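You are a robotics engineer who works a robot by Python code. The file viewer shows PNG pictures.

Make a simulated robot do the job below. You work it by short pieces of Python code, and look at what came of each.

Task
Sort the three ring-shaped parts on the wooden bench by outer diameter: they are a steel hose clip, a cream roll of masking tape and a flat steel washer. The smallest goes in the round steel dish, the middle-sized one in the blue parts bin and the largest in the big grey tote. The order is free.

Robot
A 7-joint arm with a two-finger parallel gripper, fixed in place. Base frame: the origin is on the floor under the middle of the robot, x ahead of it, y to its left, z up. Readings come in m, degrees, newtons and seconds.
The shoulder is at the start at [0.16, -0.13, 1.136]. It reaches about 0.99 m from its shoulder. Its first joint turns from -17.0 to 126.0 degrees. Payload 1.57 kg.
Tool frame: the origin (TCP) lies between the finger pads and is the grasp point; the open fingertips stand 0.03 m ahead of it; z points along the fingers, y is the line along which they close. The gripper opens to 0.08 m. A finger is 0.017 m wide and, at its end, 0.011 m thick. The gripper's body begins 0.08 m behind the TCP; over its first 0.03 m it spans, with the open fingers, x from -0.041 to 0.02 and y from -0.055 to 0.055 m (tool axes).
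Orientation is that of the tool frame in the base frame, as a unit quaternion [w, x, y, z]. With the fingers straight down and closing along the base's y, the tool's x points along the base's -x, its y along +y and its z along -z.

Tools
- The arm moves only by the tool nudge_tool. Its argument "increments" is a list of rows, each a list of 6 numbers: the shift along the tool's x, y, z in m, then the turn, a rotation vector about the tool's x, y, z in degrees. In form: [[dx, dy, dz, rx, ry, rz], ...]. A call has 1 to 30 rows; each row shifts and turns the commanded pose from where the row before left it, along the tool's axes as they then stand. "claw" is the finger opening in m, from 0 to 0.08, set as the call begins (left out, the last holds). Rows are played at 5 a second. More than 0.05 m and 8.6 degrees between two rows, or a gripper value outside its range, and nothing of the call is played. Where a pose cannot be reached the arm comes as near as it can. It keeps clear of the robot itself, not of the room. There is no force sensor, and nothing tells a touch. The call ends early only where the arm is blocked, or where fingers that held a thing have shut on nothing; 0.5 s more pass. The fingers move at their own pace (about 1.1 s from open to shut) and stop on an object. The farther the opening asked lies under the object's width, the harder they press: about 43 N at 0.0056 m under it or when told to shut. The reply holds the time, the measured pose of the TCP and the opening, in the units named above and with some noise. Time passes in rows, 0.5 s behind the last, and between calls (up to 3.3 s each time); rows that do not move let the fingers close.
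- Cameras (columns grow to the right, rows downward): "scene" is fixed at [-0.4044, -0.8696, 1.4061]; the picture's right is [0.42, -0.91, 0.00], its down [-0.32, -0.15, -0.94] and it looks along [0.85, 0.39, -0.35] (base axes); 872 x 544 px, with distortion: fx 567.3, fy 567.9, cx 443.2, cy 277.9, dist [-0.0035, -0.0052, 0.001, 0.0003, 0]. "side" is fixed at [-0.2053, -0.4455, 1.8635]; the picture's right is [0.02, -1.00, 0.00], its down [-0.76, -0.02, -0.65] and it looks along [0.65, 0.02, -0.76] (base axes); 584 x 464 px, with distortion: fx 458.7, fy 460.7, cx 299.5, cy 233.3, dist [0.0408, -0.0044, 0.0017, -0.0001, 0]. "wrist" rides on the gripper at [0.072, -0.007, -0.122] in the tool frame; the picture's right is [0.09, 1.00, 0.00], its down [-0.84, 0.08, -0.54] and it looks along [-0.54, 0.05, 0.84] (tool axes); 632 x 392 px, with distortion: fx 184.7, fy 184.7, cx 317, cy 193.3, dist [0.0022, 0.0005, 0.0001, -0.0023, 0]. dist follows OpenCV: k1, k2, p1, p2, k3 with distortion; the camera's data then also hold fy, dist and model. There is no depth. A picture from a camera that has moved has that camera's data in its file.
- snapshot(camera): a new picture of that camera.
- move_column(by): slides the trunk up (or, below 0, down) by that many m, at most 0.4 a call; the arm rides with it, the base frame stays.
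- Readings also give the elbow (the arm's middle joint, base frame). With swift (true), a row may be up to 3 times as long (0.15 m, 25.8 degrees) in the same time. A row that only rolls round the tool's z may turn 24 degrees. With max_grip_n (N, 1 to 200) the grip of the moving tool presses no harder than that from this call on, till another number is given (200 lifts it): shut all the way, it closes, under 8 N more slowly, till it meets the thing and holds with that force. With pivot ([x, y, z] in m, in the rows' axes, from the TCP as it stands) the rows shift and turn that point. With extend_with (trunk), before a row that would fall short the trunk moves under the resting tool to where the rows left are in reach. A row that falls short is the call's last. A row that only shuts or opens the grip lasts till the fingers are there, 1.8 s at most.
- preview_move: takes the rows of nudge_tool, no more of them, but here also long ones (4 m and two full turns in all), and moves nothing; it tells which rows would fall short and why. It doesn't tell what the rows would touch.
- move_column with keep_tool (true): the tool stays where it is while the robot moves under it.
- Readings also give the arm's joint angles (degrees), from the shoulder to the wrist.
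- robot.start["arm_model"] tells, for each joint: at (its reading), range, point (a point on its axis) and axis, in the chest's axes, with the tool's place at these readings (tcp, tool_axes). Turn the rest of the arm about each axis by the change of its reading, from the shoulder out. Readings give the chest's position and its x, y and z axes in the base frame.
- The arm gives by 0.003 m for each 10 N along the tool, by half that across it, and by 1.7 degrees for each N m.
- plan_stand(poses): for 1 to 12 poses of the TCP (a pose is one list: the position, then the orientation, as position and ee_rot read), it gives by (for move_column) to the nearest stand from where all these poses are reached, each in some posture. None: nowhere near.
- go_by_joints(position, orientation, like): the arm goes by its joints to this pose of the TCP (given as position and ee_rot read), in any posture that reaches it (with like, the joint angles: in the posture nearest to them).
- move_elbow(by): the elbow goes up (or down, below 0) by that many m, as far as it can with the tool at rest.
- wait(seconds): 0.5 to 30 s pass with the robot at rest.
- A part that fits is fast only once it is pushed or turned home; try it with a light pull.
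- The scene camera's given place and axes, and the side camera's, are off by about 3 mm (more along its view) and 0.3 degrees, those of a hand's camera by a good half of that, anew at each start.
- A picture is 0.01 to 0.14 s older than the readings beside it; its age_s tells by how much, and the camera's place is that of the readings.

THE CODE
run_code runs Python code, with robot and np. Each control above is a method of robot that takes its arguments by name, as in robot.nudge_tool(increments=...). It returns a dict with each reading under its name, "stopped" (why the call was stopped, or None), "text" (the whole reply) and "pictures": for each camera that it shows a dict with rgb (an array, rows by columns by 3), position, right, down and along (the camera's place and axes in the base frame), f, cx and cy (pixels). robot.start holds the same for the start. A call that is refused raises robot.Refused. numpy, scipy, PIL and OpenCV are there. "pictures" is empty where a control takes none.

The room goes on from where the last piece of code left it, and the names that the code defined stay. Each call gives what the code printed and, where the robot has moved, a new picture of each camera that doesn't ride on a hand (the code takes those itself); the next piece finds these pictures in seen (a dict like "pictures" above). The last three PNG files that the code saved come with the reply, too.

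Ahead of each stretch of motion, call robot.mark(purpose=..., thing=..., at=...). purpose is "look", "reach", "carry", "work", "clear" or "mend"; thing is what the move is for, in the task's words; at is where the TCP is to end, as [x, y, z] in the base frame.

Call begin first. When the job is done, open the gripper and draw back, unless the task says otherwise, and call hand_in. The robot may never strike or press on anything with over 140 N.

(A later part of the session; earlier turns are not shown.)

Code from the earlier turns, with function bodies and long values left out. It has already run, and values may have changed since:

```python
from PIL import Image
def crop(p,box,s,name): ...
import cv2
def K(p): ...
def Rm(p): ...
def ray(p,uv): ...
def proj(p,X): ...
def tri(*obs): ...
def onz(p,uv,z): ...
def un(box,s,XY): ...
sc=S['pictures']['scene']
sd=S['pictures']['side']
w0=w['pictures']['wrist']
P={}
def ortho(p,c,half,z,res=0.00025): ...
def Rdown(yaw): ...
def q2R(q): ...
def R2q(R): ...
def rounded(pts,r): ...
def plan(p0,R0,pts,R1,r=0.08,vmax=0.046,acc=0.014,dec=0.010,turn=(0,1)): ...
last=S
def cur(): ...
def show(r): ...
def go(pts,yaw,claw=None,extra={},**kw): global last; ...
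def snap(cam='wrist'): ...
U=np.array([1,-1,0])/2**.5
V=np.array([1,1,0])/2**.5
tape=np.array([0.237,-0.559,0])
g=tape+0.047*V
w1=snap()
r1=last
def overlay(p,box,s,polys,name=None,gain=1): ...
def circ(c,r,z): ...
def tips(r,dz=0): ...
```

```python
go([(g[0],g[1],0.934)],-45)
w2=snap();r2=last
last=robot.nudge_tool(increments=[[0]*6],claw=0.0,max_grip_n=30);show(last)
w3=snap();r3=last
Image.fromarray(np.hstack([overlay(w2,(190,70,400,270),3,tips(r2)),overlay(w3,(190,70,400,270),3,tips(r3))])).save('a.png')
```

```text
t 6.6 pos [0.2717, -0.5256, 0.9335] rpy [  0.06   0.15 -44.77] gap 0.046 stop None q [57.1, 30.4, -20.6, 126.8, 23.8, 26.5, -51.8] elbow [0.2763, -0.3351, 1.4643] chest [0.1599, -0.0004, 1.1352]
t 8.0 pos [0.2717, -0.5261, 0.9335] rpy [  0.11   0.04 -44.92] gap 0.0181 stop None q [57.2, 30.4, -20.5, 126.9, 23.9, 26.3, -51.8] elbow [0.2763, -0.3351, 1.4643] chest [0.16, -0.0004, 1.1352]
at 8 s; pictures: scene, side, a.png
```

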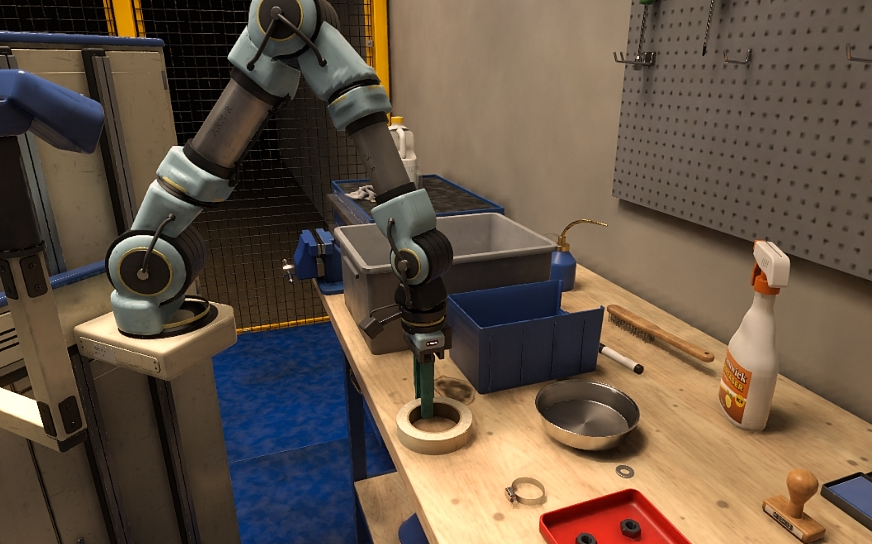

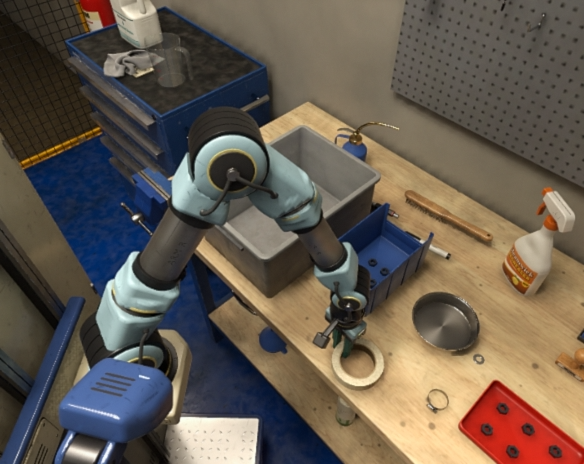

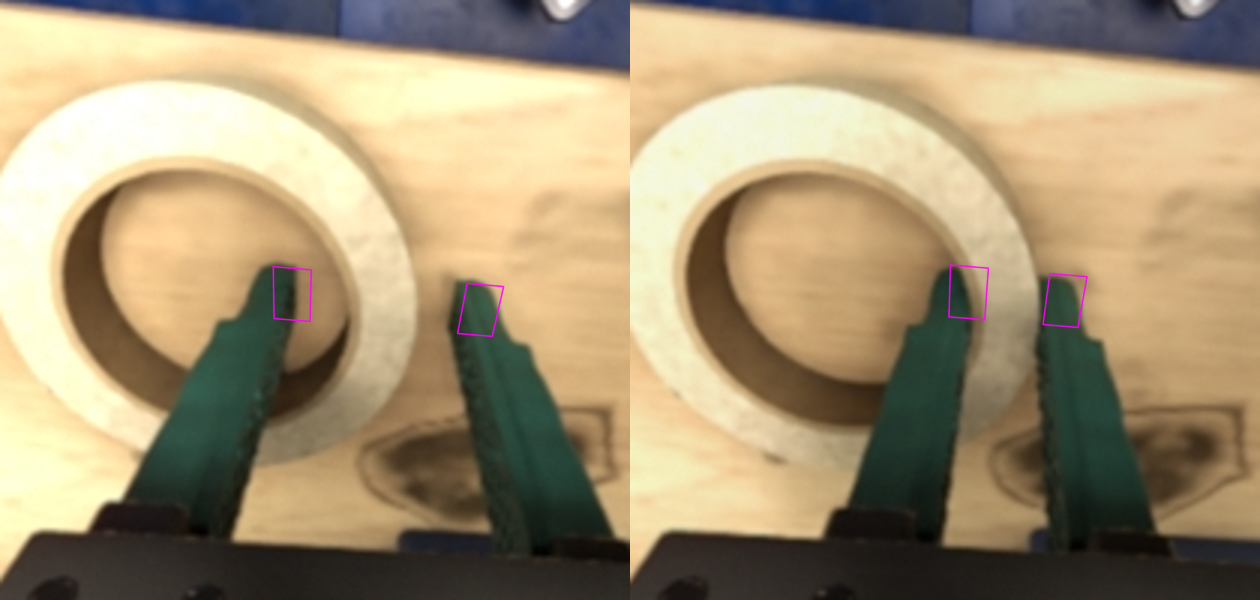

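```python
tt=np.array([0.625,-0.349])
pts=[(0.272,-0.526,1.17),(tt[0],tt[1],1.18),(tt[0],tt[1],0.99)]
rows,Ps=plan(*cur(),pts,Rdown(-45),r=[0.14,0.09]);print(len(rows))
pr=robot.preview_move(increments=rows+[[0,0,.055,0,0,0]]);print(pr['text'])
if pr['text'].startswith('every'):
    robot.mark(purpose='carry',thing='cream roll of masking tape',at=[0.625,-0.349,0.938])
    go(pts,-45,r=[0.14,0.09])
    w4=snap();r4=last
    Image.fromarray(w4['rgb']).resize((1264,784),Image.BICUBIC).save('a.png')
```

```text
20
every row is in reach
t 10.6 pos [0.5008, -0.4116, 1.1745] rpy [ -0.36  -0.03 -45.03] gap 0.0 stop stopped in row 12: the held thing left the tool; the commanded pose is now the measured one q [24.6, 9.9, -16.6, 107.1, 2.7, 63.5, 2.8] elbow [0.2511, -0.1851, 1.5289] chest [0.16, -0.0001, 1.1352]
at 11 s; pictures: scene, side, a.png
```

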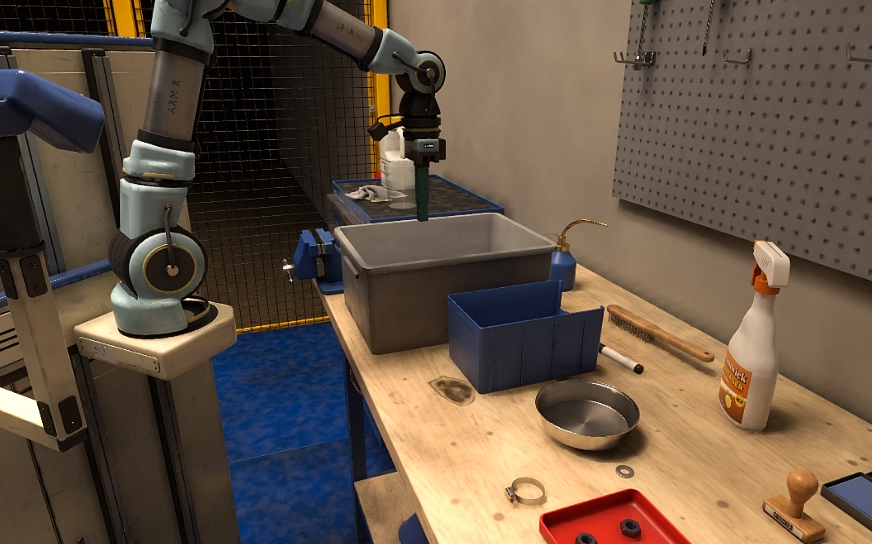

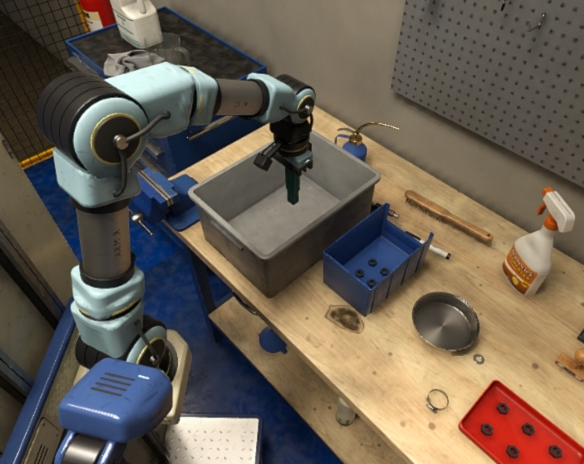

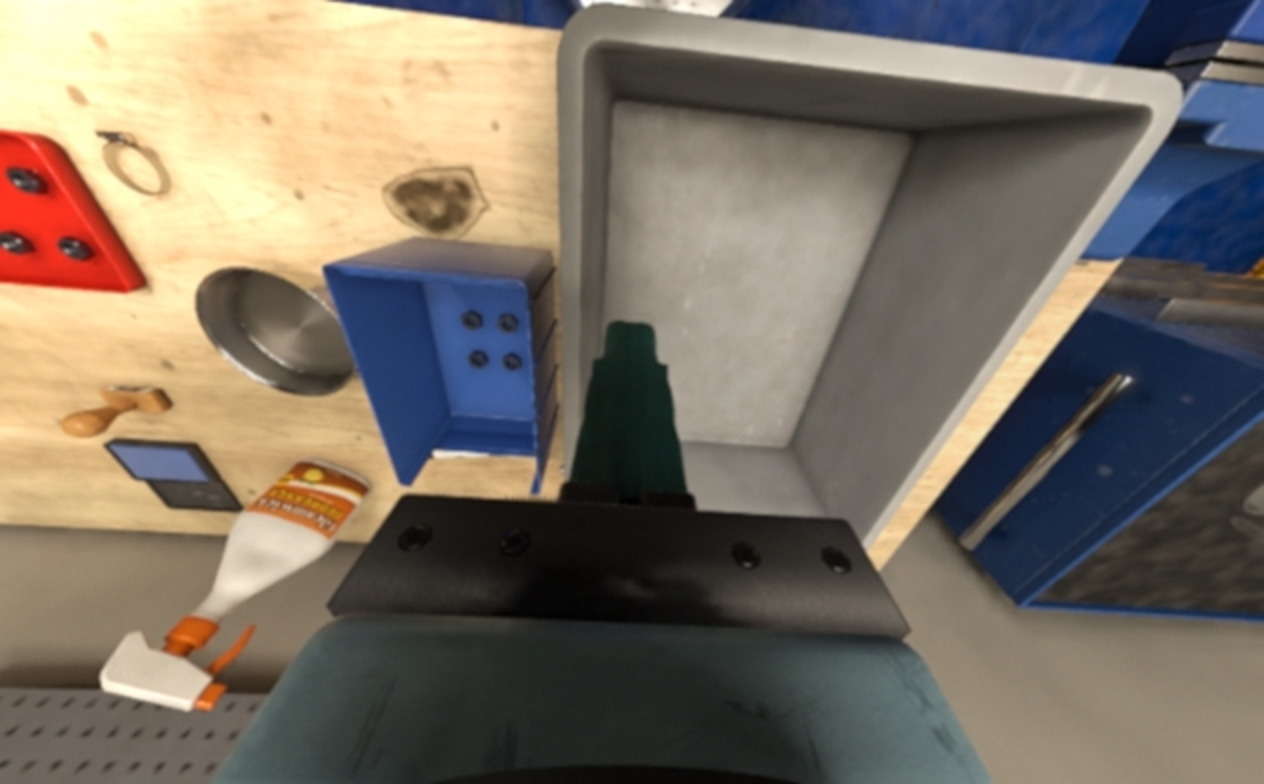

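```python
s4=dict(seen)
a=snap('scene');b=snap('side');w5=snap()
def diff(p,q): return np.clip(np.abs(p['rgb'].astype(int)-q['rgb'].astype(int))*3,0,255).astype(np.uint8)
def gam(x,g=1.6): return (255*(x/255.)**(1/g)).astype(np.uint8)
Image.fromarray(np.vstack([gam(a['rgb']),diff(a,sc)])).save('a.png')
Image.fromarray(np.hstack([gam(b['rgb']),diff(b,sd)])).resize((1752,696),Image.BICUBIC).save('b.png')
Image.fromarray(gam(w5['rgb'],1.2)).resize((1264,784),Image.BICUBIC).save('c.png')
```

```text
at 11 s; pictures: a.png, b.png, c.png
```

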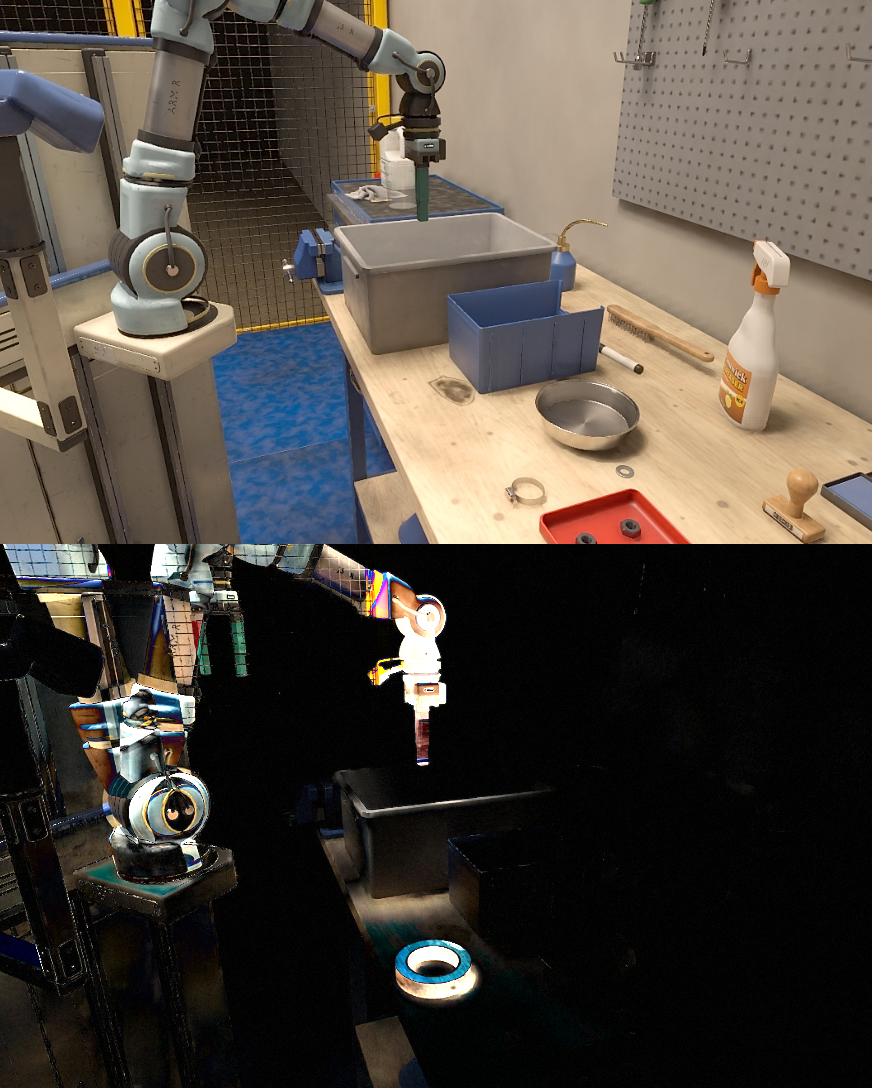

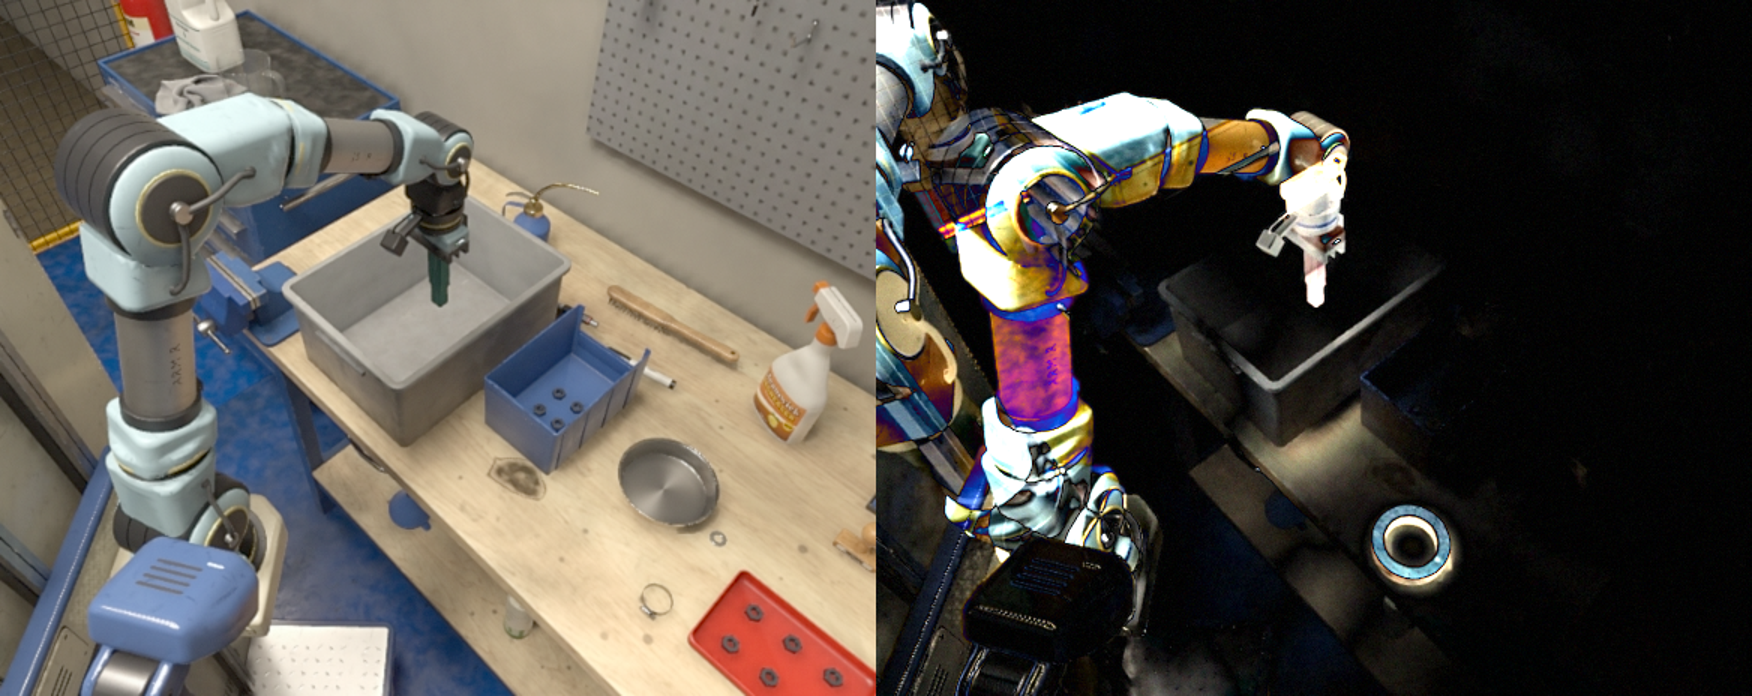

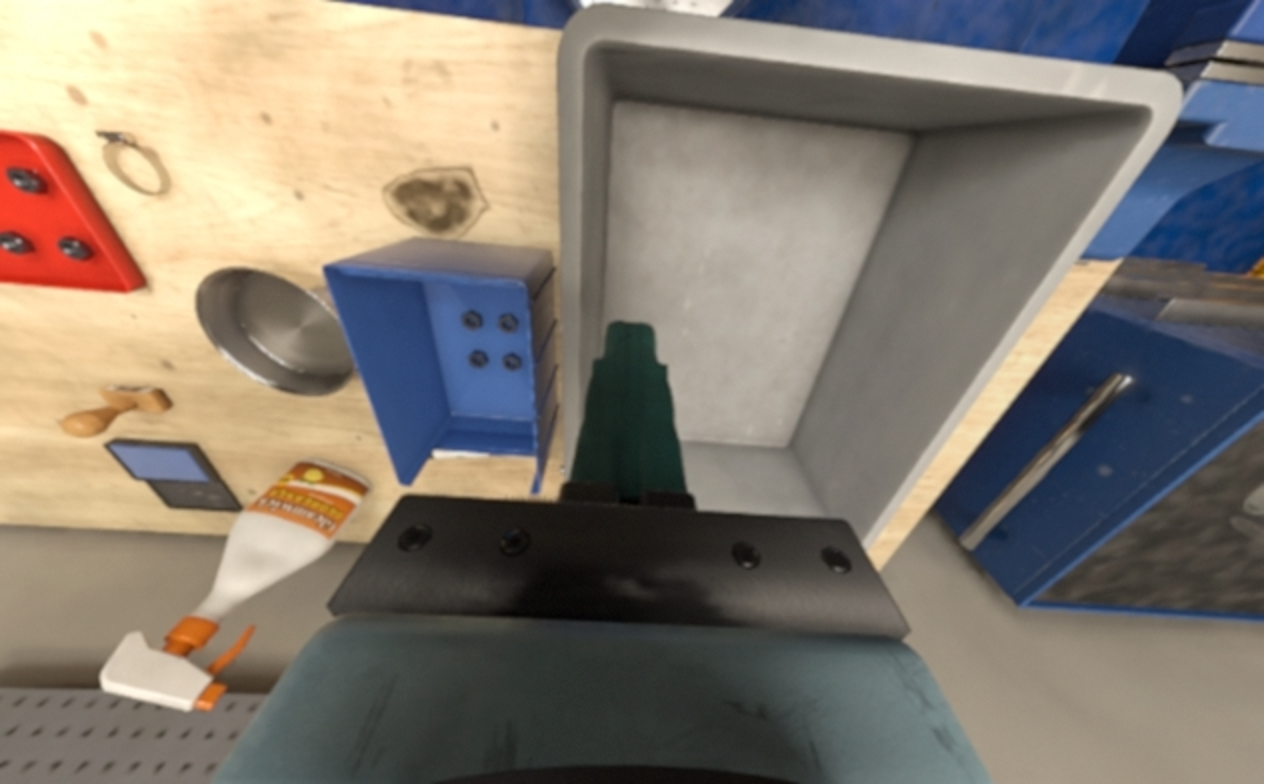

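```python
print(last['text']); print(Ps)
r=robot.snapshot(camera='wrist');print({k:v for k,v in r.items() if k!='pictures'})
overlay(w5,(150,90,330,270),6,[],'a.png',1.3)
overlay(b,(150,190,470,464),4,[],'b.png',1.6)
d=cv2.GaussianBlur(b['rgb'].astype(np.float32)-sd['rgb'].astype(np.float32),(0,0),1)
Image.fromarray(np.clip(128+d*8,0,255).astype(np.uint8)).resize((1168,928)).save('c.png')
```

```text
t: 10.6
position: [0.5008, -0.4116, 1.1745]
ee_rot: [-0.001, 0.383, 0.924, -0.003]
finger_gap: 0.0
joint angles: [24.6, 9.9, -16.6, 107.1, 2.7, 63.5, 2.8]
elbow: [0.2511, -0.1851, 1.5289]
joints allow a turn about the tool's z of: [180.0, -180.0]
trunk travel left (down, up): [-0.711, 0.079]
chest position: [0.16, -0.0001, 1.1352]
chest axes: [[1.0, -0.0002, -0.0004], [0.0002, 1.0, 0.0001], [0.0004, -0.0001, 1.0]]
stopped in row 12: the held thing left the tool; the commanded pose is now the measured one
[[ 0.2717 -0.5261  0.9335]
 [ 0.2717 -0.5261  0.9413]
 [ 0.2717 -0.5261  0.9628]
 [ 0.2718 -0.5261  0.998 ]
 [ 0.2722 -0.5259  1.0431]
 [ 0.2788 -0.5226  1.0878]
 [ 0.2972 -0.5134  1.1281]
 [ 0.3285 -0.4977  1.1565]
 [ 0.3671 -0.4783  1.1704]
 [ 0.4076 -0.458   1.1738]
 [ 0.4482 -0.4376  1.175 ]
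 [ 0.4889 -0.4173  1.1761]
 [ 0.5295 -0.3969  1.1773]
 [ 0.5701 -0.3765  1.1757]
 [ 0.6059 -0.3586  1.1558]
 [ 0.6231 -0.35    1.1153]
 [ 0.625  -0.349   1.0715]
 [ 0.625  -0.349   1.0365]
 [ 0.625  -0.349   1.0112]
 [ 0.625  -0.349   0.9957]
 [ 0.625  -0.349   0.99  ]]
{'stopped': None, 'text': 'taken', 'taken': ''}
at 11 s; pictures: a.png, b.png, c.png
```

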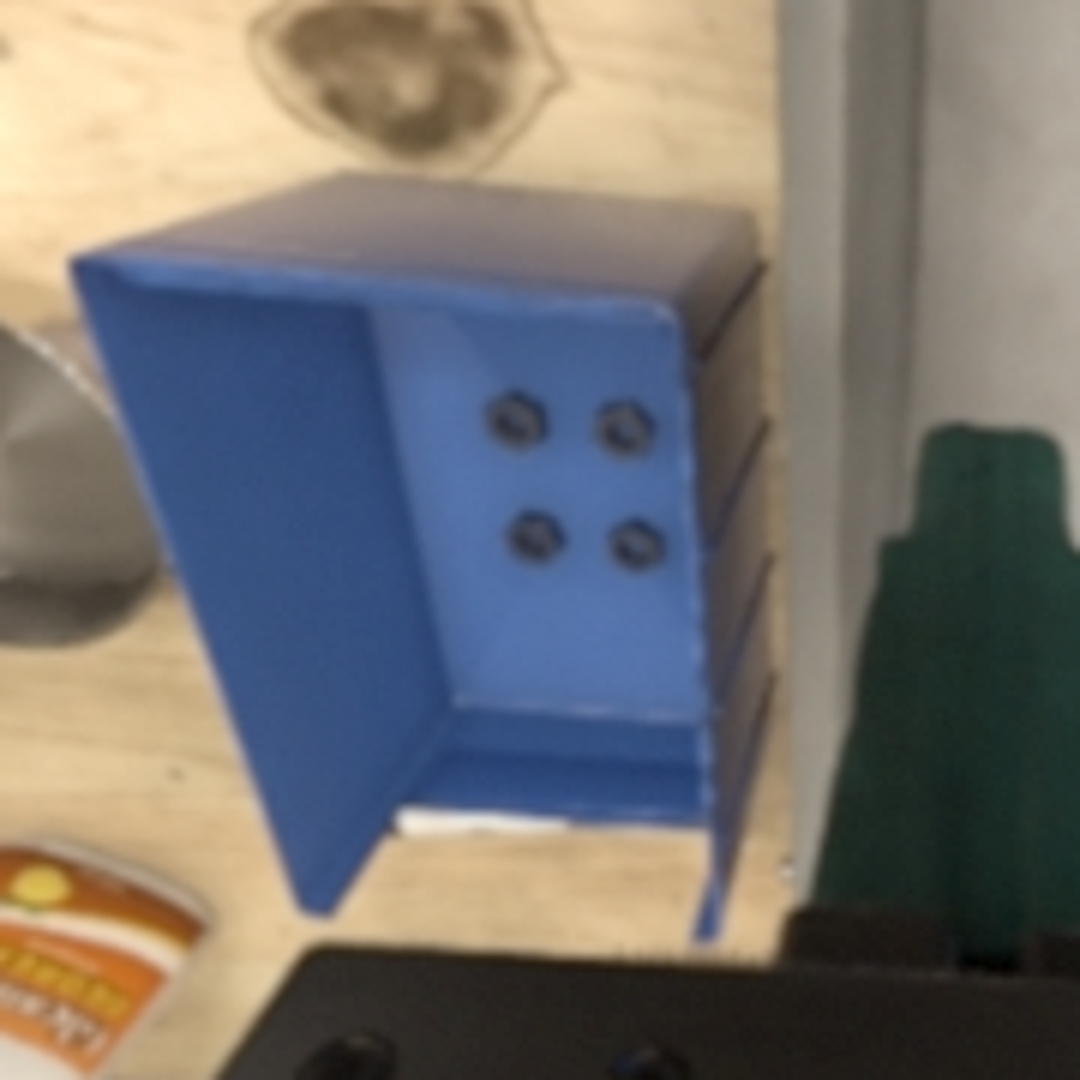

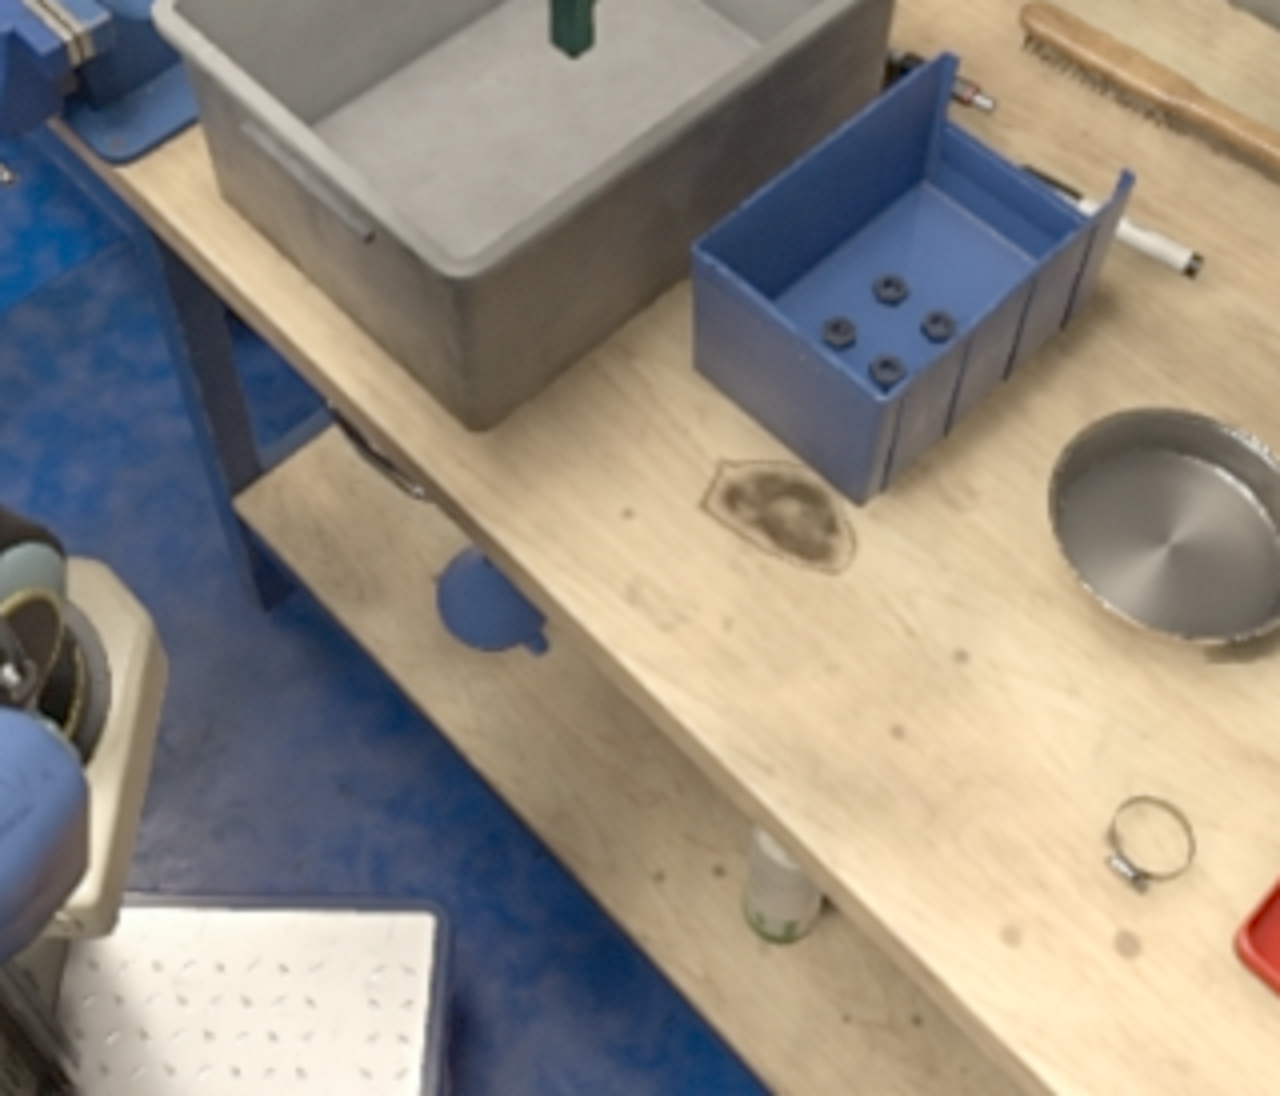

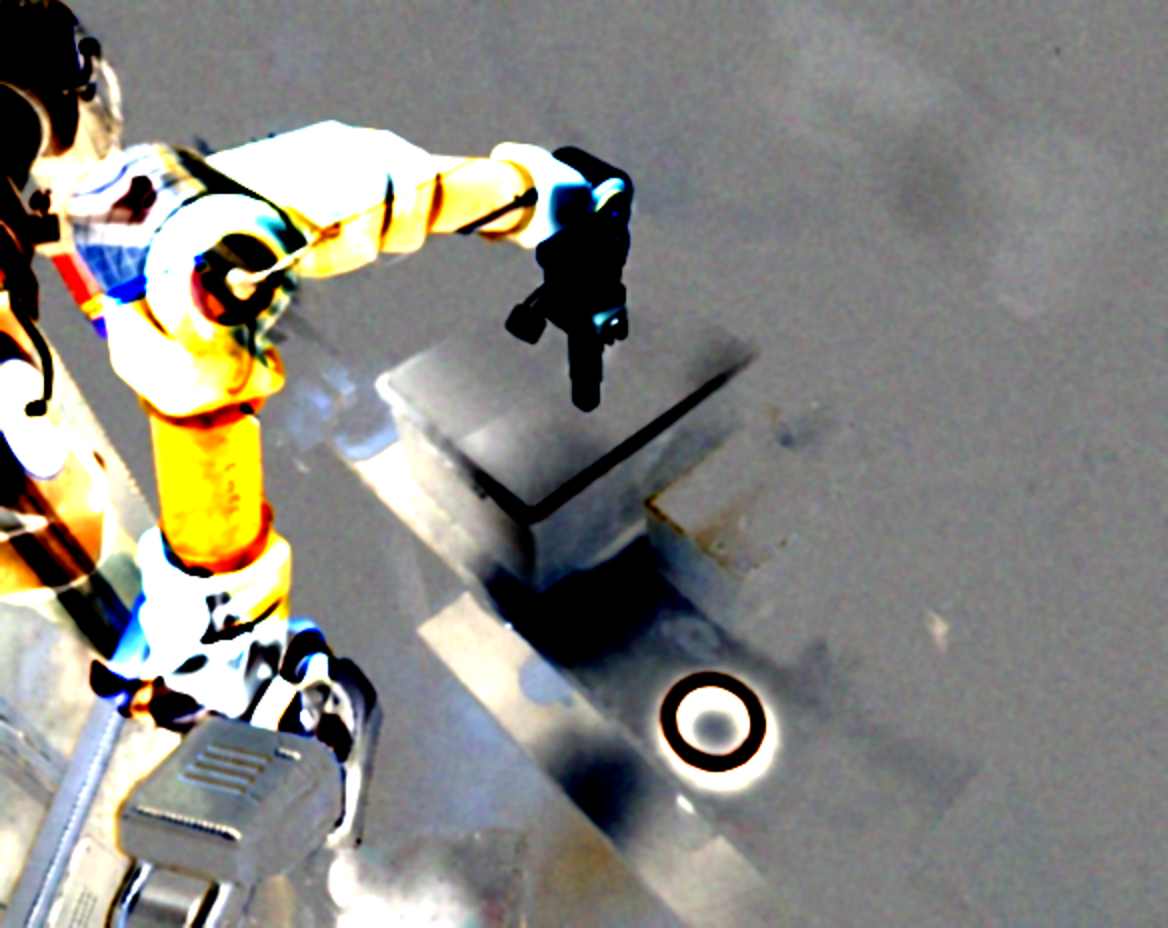

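```python
pts=[(0.33,-0.51,1.18),(0.17,-0.55,1.13)]
rows,Ps=plan(*cur(),pts,Rdown(-45),r=0.12)
pr=robot.preview_move(increments=rows);print(pr['text'])
if pr['text'].startswith('every'):
    robot.mark(purpose='mend',thing='cream roll of masking tape',at=[0.17,-0.55,1.13])
    go(pts,-45,claw=0.062,r=0.12,extra=dict(max_grip_n=200))
    w6=snap();r6=last
    Image.fromarray(gam(w6['rgb'],1.2)).resize((1264,784),Image.BICUBIC).save('a.png')
```

```text
every row is in reach
t 13.7 pos [0.1693, -0.5525, 1.1316] rpy [  0.     0.   -45.03] gap 0.0614 stop None q [57.9, 11.0, -34.6, 115.0, 7.6, 56.1, -51.3] elbow [0.199, -0.2339, 1.5264] chest [0.1598, -0.0003, 1.1352]
at 14 s; pictures: scene, side, a.png
```

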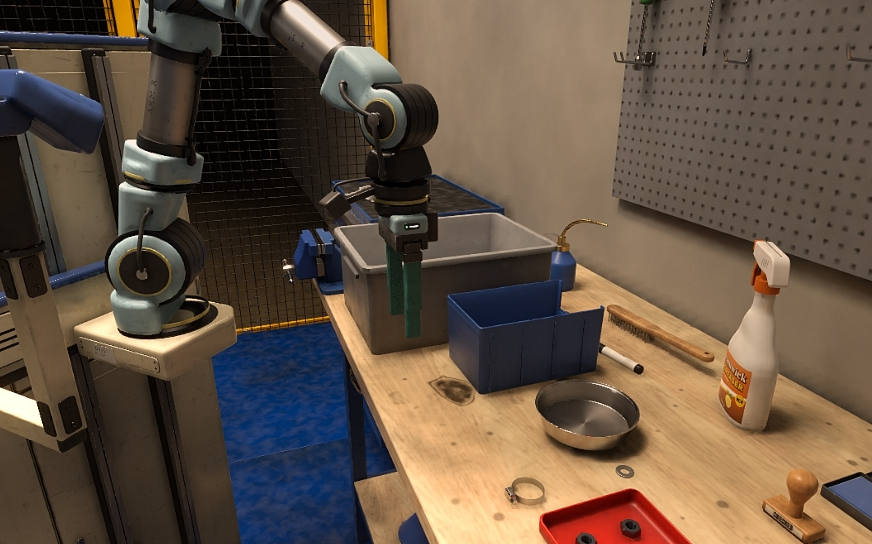

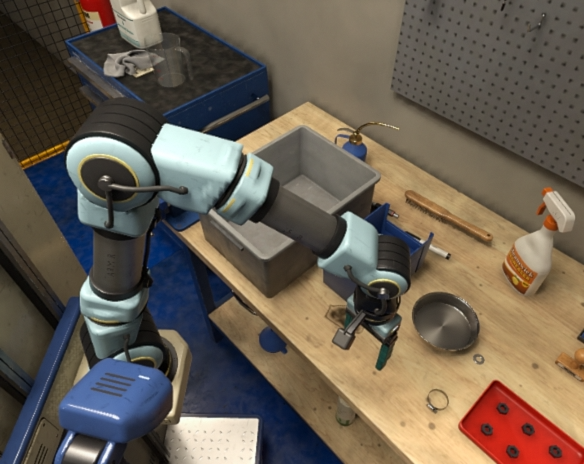

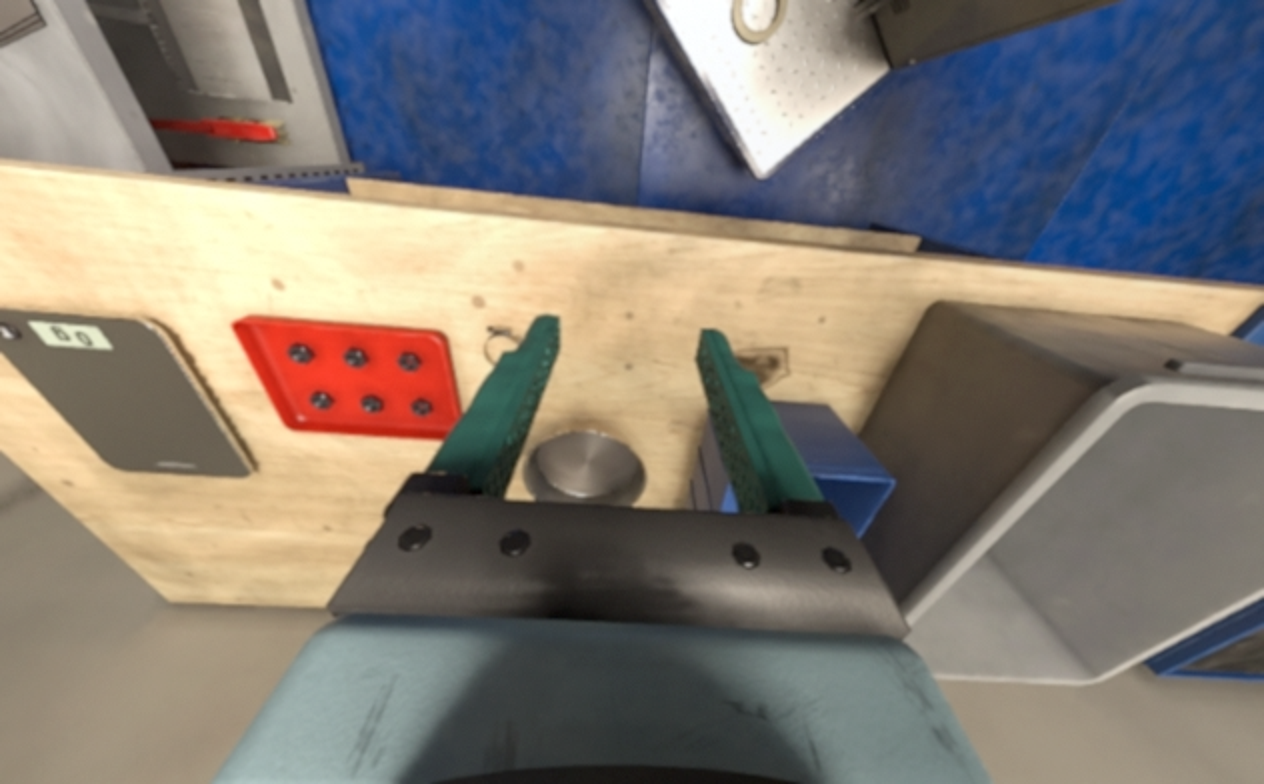

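```python
h=lambda x,y:un((0,0),2,(x,y))
pc,e=tri((w6,h(762,176)),(w1,h(748,149)),(b,un((150,190),4,(436,913))),(w0,h(546,145)));print('plate corner',pc,e)
zp=pc[2]
print('col foot',tri((w6,h(893,70)),(w0,h(657,158))),onz(w6,h(893,70),zp))
for n,p,uv in [('tape',w6,h(759,8)),('edge1',w6,h(660,0)),('col',w6,h(868,12)),('w0 a',w0,h(657,158)),('w0 b',w0,h(655,90)),('w0 c',w0,h(542,0))]: print(n,onz(p,uv,zp))
overlay(w6,(310,0,470,100),8,[],'a.png',1.2)
overlay(w0,(250,0,410,110),7,[],'b.png',1.6)
print('bench edge U',[onz(w6,h(*q),.899)@U for q in ((100,170),(640,230),(1100,272))])
print('shelf corner',tri((w6,h(920,237)),(b,un((150,190),4,(234,502))),(w0,h(615,285))))
```

```text
plate corner [ 0.3731 -0.2861  0.1498] [0.0002, 0.0026, 0.0045, 0.0027]
col foot (array([0.3739, 0.0385, 0.172 ]), [0.0012, 0.0012]) [0.3781 0.0502 0.1498]
tape [ 0.0923 -0.1362  0.1498]
edge1 [-0.0523 -0.2922  0.1498]
col [0.2475 0.0416 0.1498]
w0 a [0.3753 0.0391 0.1498]
w0 b [0.2185 0.0143 0.1498]
w0 c [ 0.0716 -0.2859  0.1498]
bench edge U [np.float64(0.49516565454792244), np.float64(0.4986126746869598), np.float64(0.4951408321492603)]
shelf corner (array([ 0.736 , -0.0571,  0.2416]), [0.0012, 0.0031, 0.0042])
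at 14 s; pictures: a.png, b.png
```

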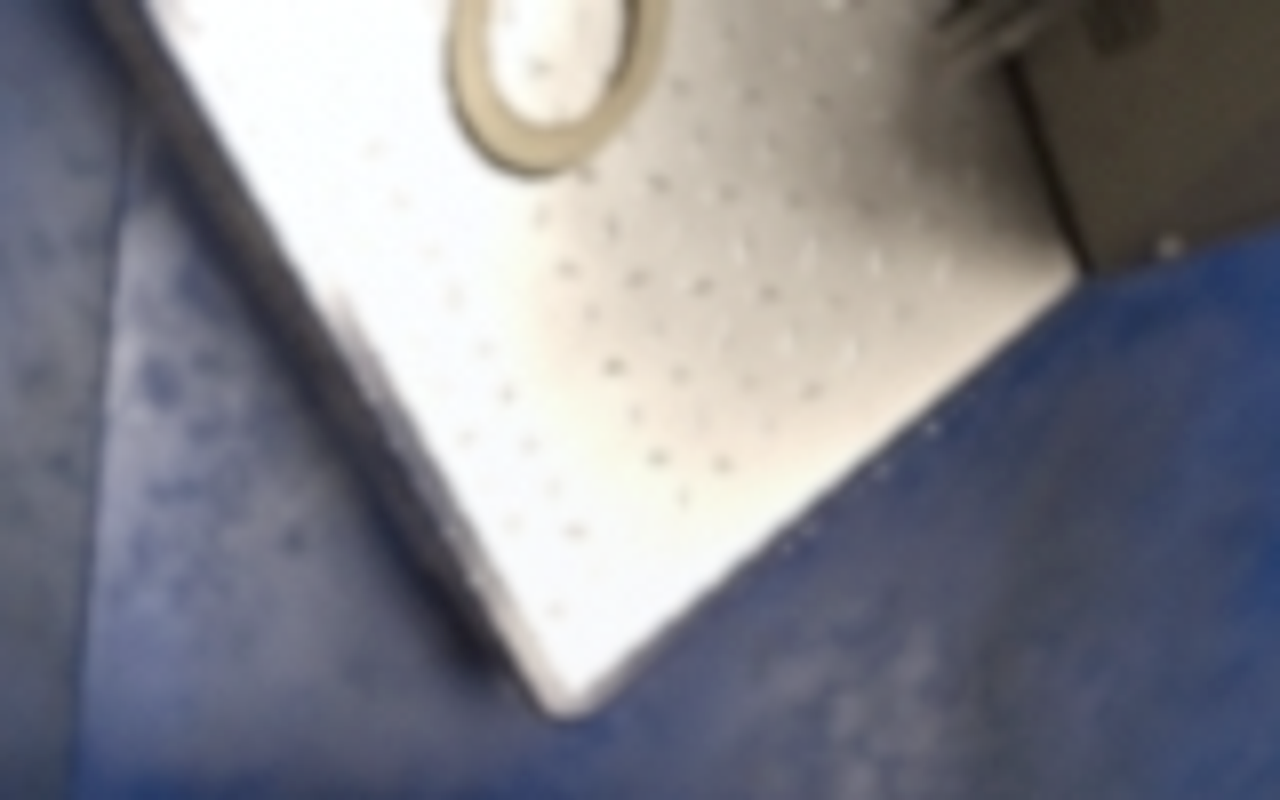

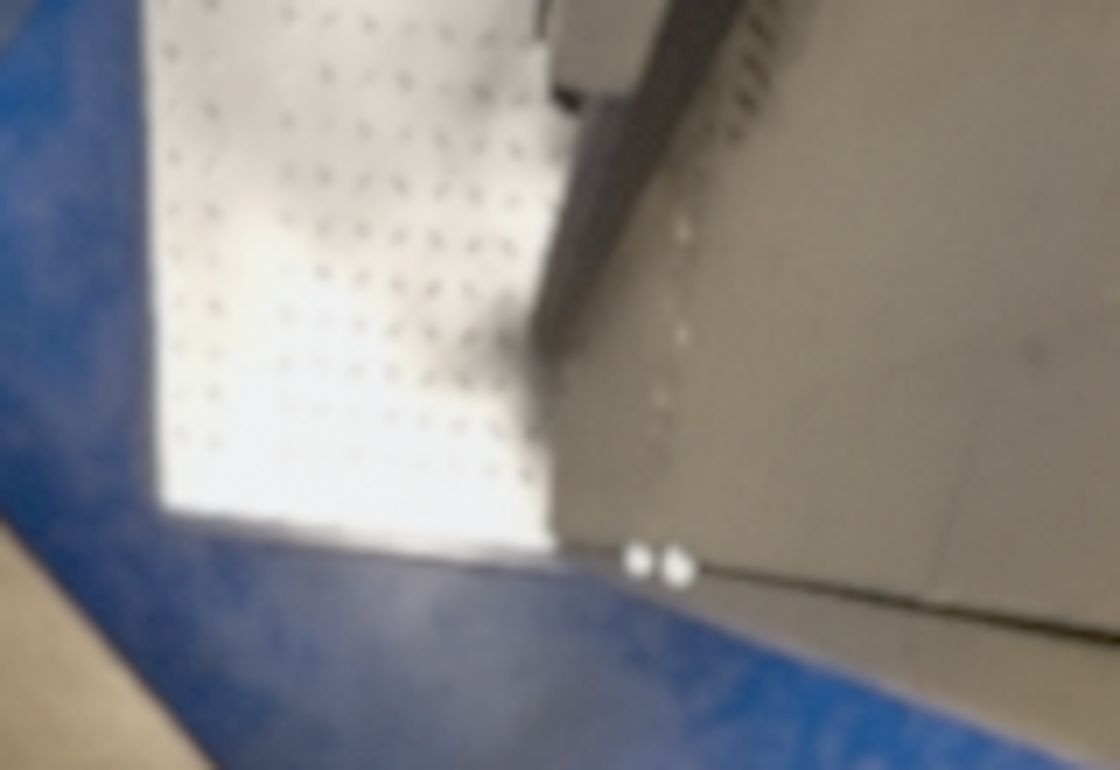

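```python
clip=np.array([0.166,-0.7255,0]);gc=clip+0.0035*V
robot.mark(purpose='reach',thing='steel hose clip',at=[float(gc[0]),float(gc[1]),0.931])
go([(gc[0],gc[1],1.06),(gc[0],gc[1],0.965)],-45,r=0.09)
w7=snap();r7=last
overlay(w7,(230,90,400,230),7,tips(r7)+[circ(clip,.021,.908),circ(clip,.021,.899)],'a.png')
```

```text
t 16.1 pos [0.1699, -0.7224, 0.9647] rpy [  0.     0.   -45.03] gap 0.0614 stop None q [71.8, 45.6, -26.3, 90.0, 24.4, 50.1, -62.0] elbow [0.2369, -0.4307, 1.3927] chest [0.1599, -0.0007, 1.1354]
at 16 s; pictures: scene, side, a.png
```

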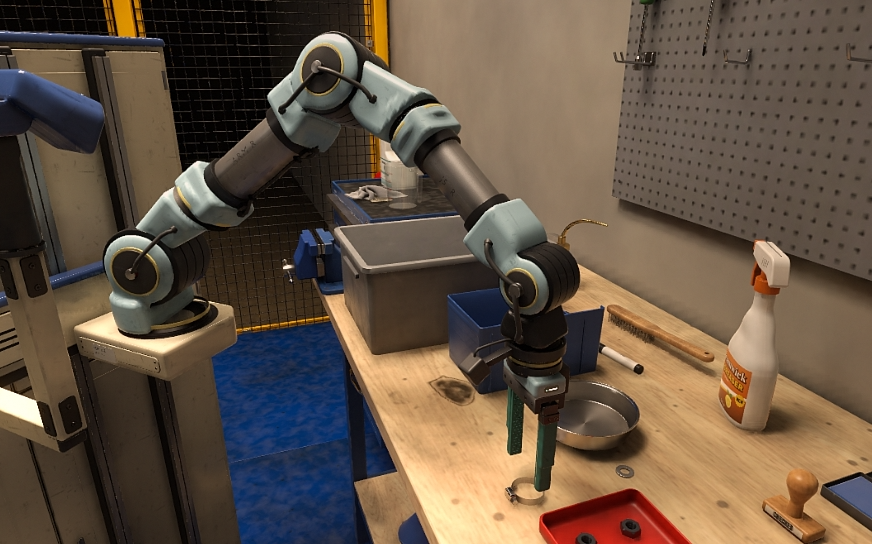

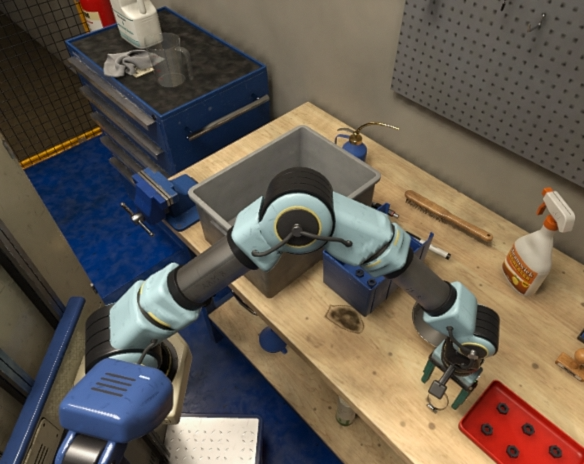

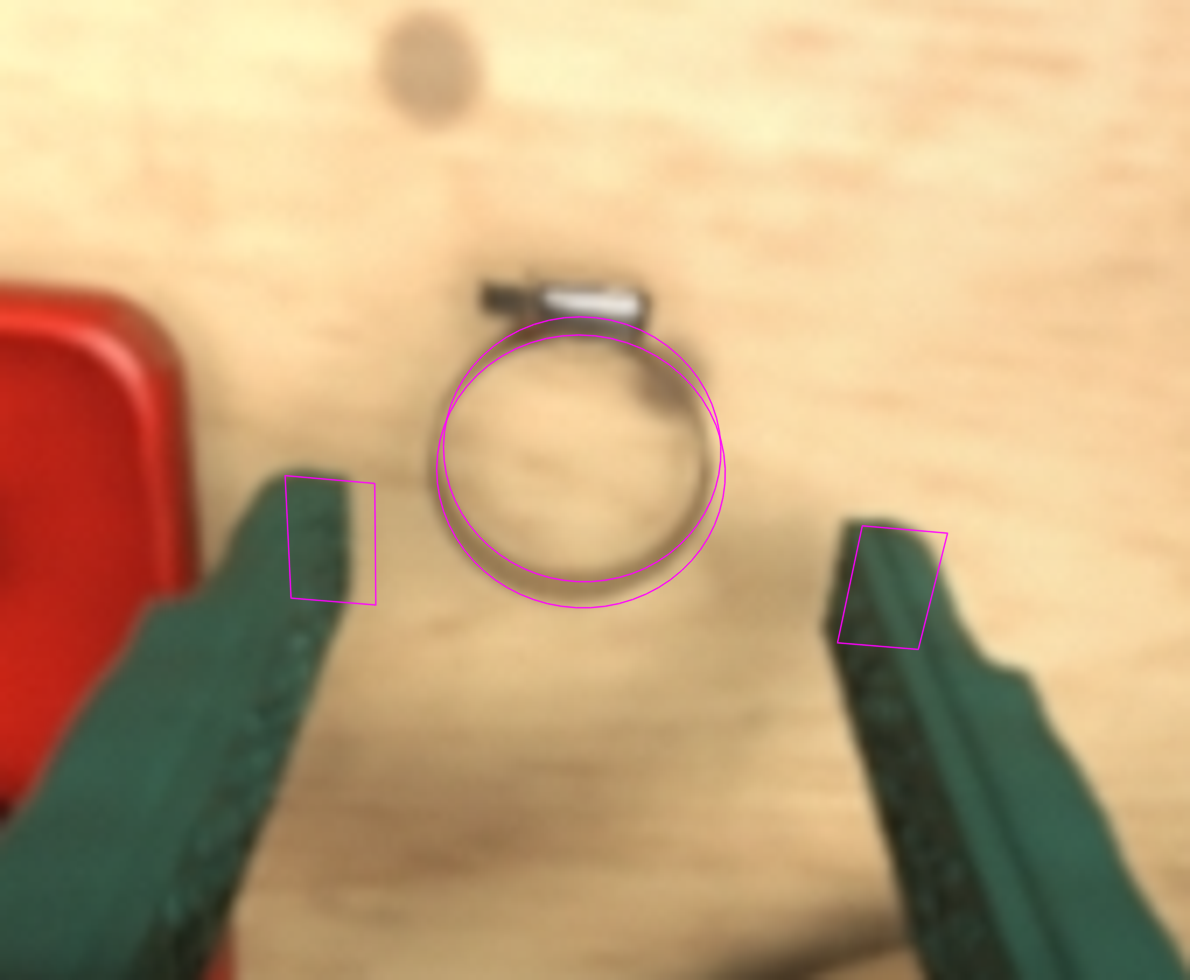

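```python
gc=clip+0.0013*V
go([(gc[0],gc[1],0.9312)],-45)
w8=snap();r8=last;sc8=snap('scene')
last=robot.nudge_tool(increments=[[0]*6],claw=0.0);show(last)
w9=snap();r9=last
Image.fromarray(np.hstack([overlay(w8,(250,110,390,230),5,tips(r8)),overlay(w9,(250,110,390,230),5,tips(r9))])).save('a.png')
Image.fromarray(np.hstack([overlay(sc8,(490,450,570,530),8,[]),overlay(snap('scene'),(490,450,570,530),8,[])])).save('b.png')
nuts=[tri((w5,un((150,90),6,a_)),(b,un((150,190),4,b_))) for a_,b_ in [((517,419),(887,369)),((625,428),(838,331)),((535,536),(938,325)),((636,546),(890,288))]]
for X,e in nuts: print('nut',X,X@U,X@V,e)
for k in ('b_nearL','b_nearR','b_farR','b_farL'):print(k,P[k]@U,P[k]@V)
for z in (.9,.903,.906,.91): print(z,onz(w5,un((150,90),6,(456,703)),z)@U,onz(w5,un((150,90),6,(456,703)),z)@V,onz(b,un((150,190),4,(928,182)),z)@U,onz(b,un((150,190),4,(928,182)),z)@V)
print('tote floor',tri((w5,h(789,446)),(sd,un((175,110),4,(510,260)))),tri((w5,h(614,101)),(w0,h(322,228))))
```

```text
t 17.3 pos [0.1674, -0.7238, 0.9315] rpy [  0.     0.   -45.03] gap 0.0614 stop None q [73.1, 48.6, -24.7, 90.0, 25.4, 47.0, -63.0] elbow [0.2413, -0.4462, 1.3762] chest [0.1599, -0.0007, 1.1354]
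t 18.3 pos [0.1674, -0.7236, 0.9316] rpy [  0.06   0.15 -45.03] gap 0.0407 stop None q [73.1, 48.7, -24.8, 90.0, 25.3, 47.1, -62.9] elbow [0.2371, -0.4473, 1.3757] chest [0.1599, -0.0007, 1.1354]
nut [ 0.453  -0.6105  0.9059] 0.7519445468259296 -0.11137309250583369 [0.0005, 0.0005]
nut [ 0.4808 -0.5816  0.9066] 0.7512153456032024 -0.07122321431280343 [0.0006, 0.0006]
nut [ 0.4881 -0.6459  0.9054] 0.8018343703149716 -0.11154355157291587 [0.0007, 0.0007]
nut [ 0.5164 -0.6176  0.9062] 0.8018423217130567 -0.07156402119576737 [0.0009, 0.0009]
b_nearL 0.6659935471275139 -0.021373057532449502
b_nearR 0.6661179512199905 -0.16573790679527065
b_farR 0.8936015998007939 -0.16113688894146083
b_farL 0.893421258669138 -0.02475958432804029
0.9 0.8951798074376779 -0.16048514870472472 0.8925815590594769 -0.02822118893267077
0.903 0.8927519023778616 -0.15883883564440401 0.890331218083187 -0.029566172547398968
0.906 0.8903239973180453 -0.15719252258408334 0.888080877106897 -0.030911156162127005
0.91 0.8870867905716235 -0.1549974385036558 0.8850804224718436 -0.0327044676484313
tote floor (array([ 0.889 , -0.4281,  0.8668]), [0.0026, 0.0026]) (array([ 0.4404, -0.353 ,  1.0345]), [0.0209, 0.0209])
at 18 s; pictures: scene, side, a.png, b.png
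```

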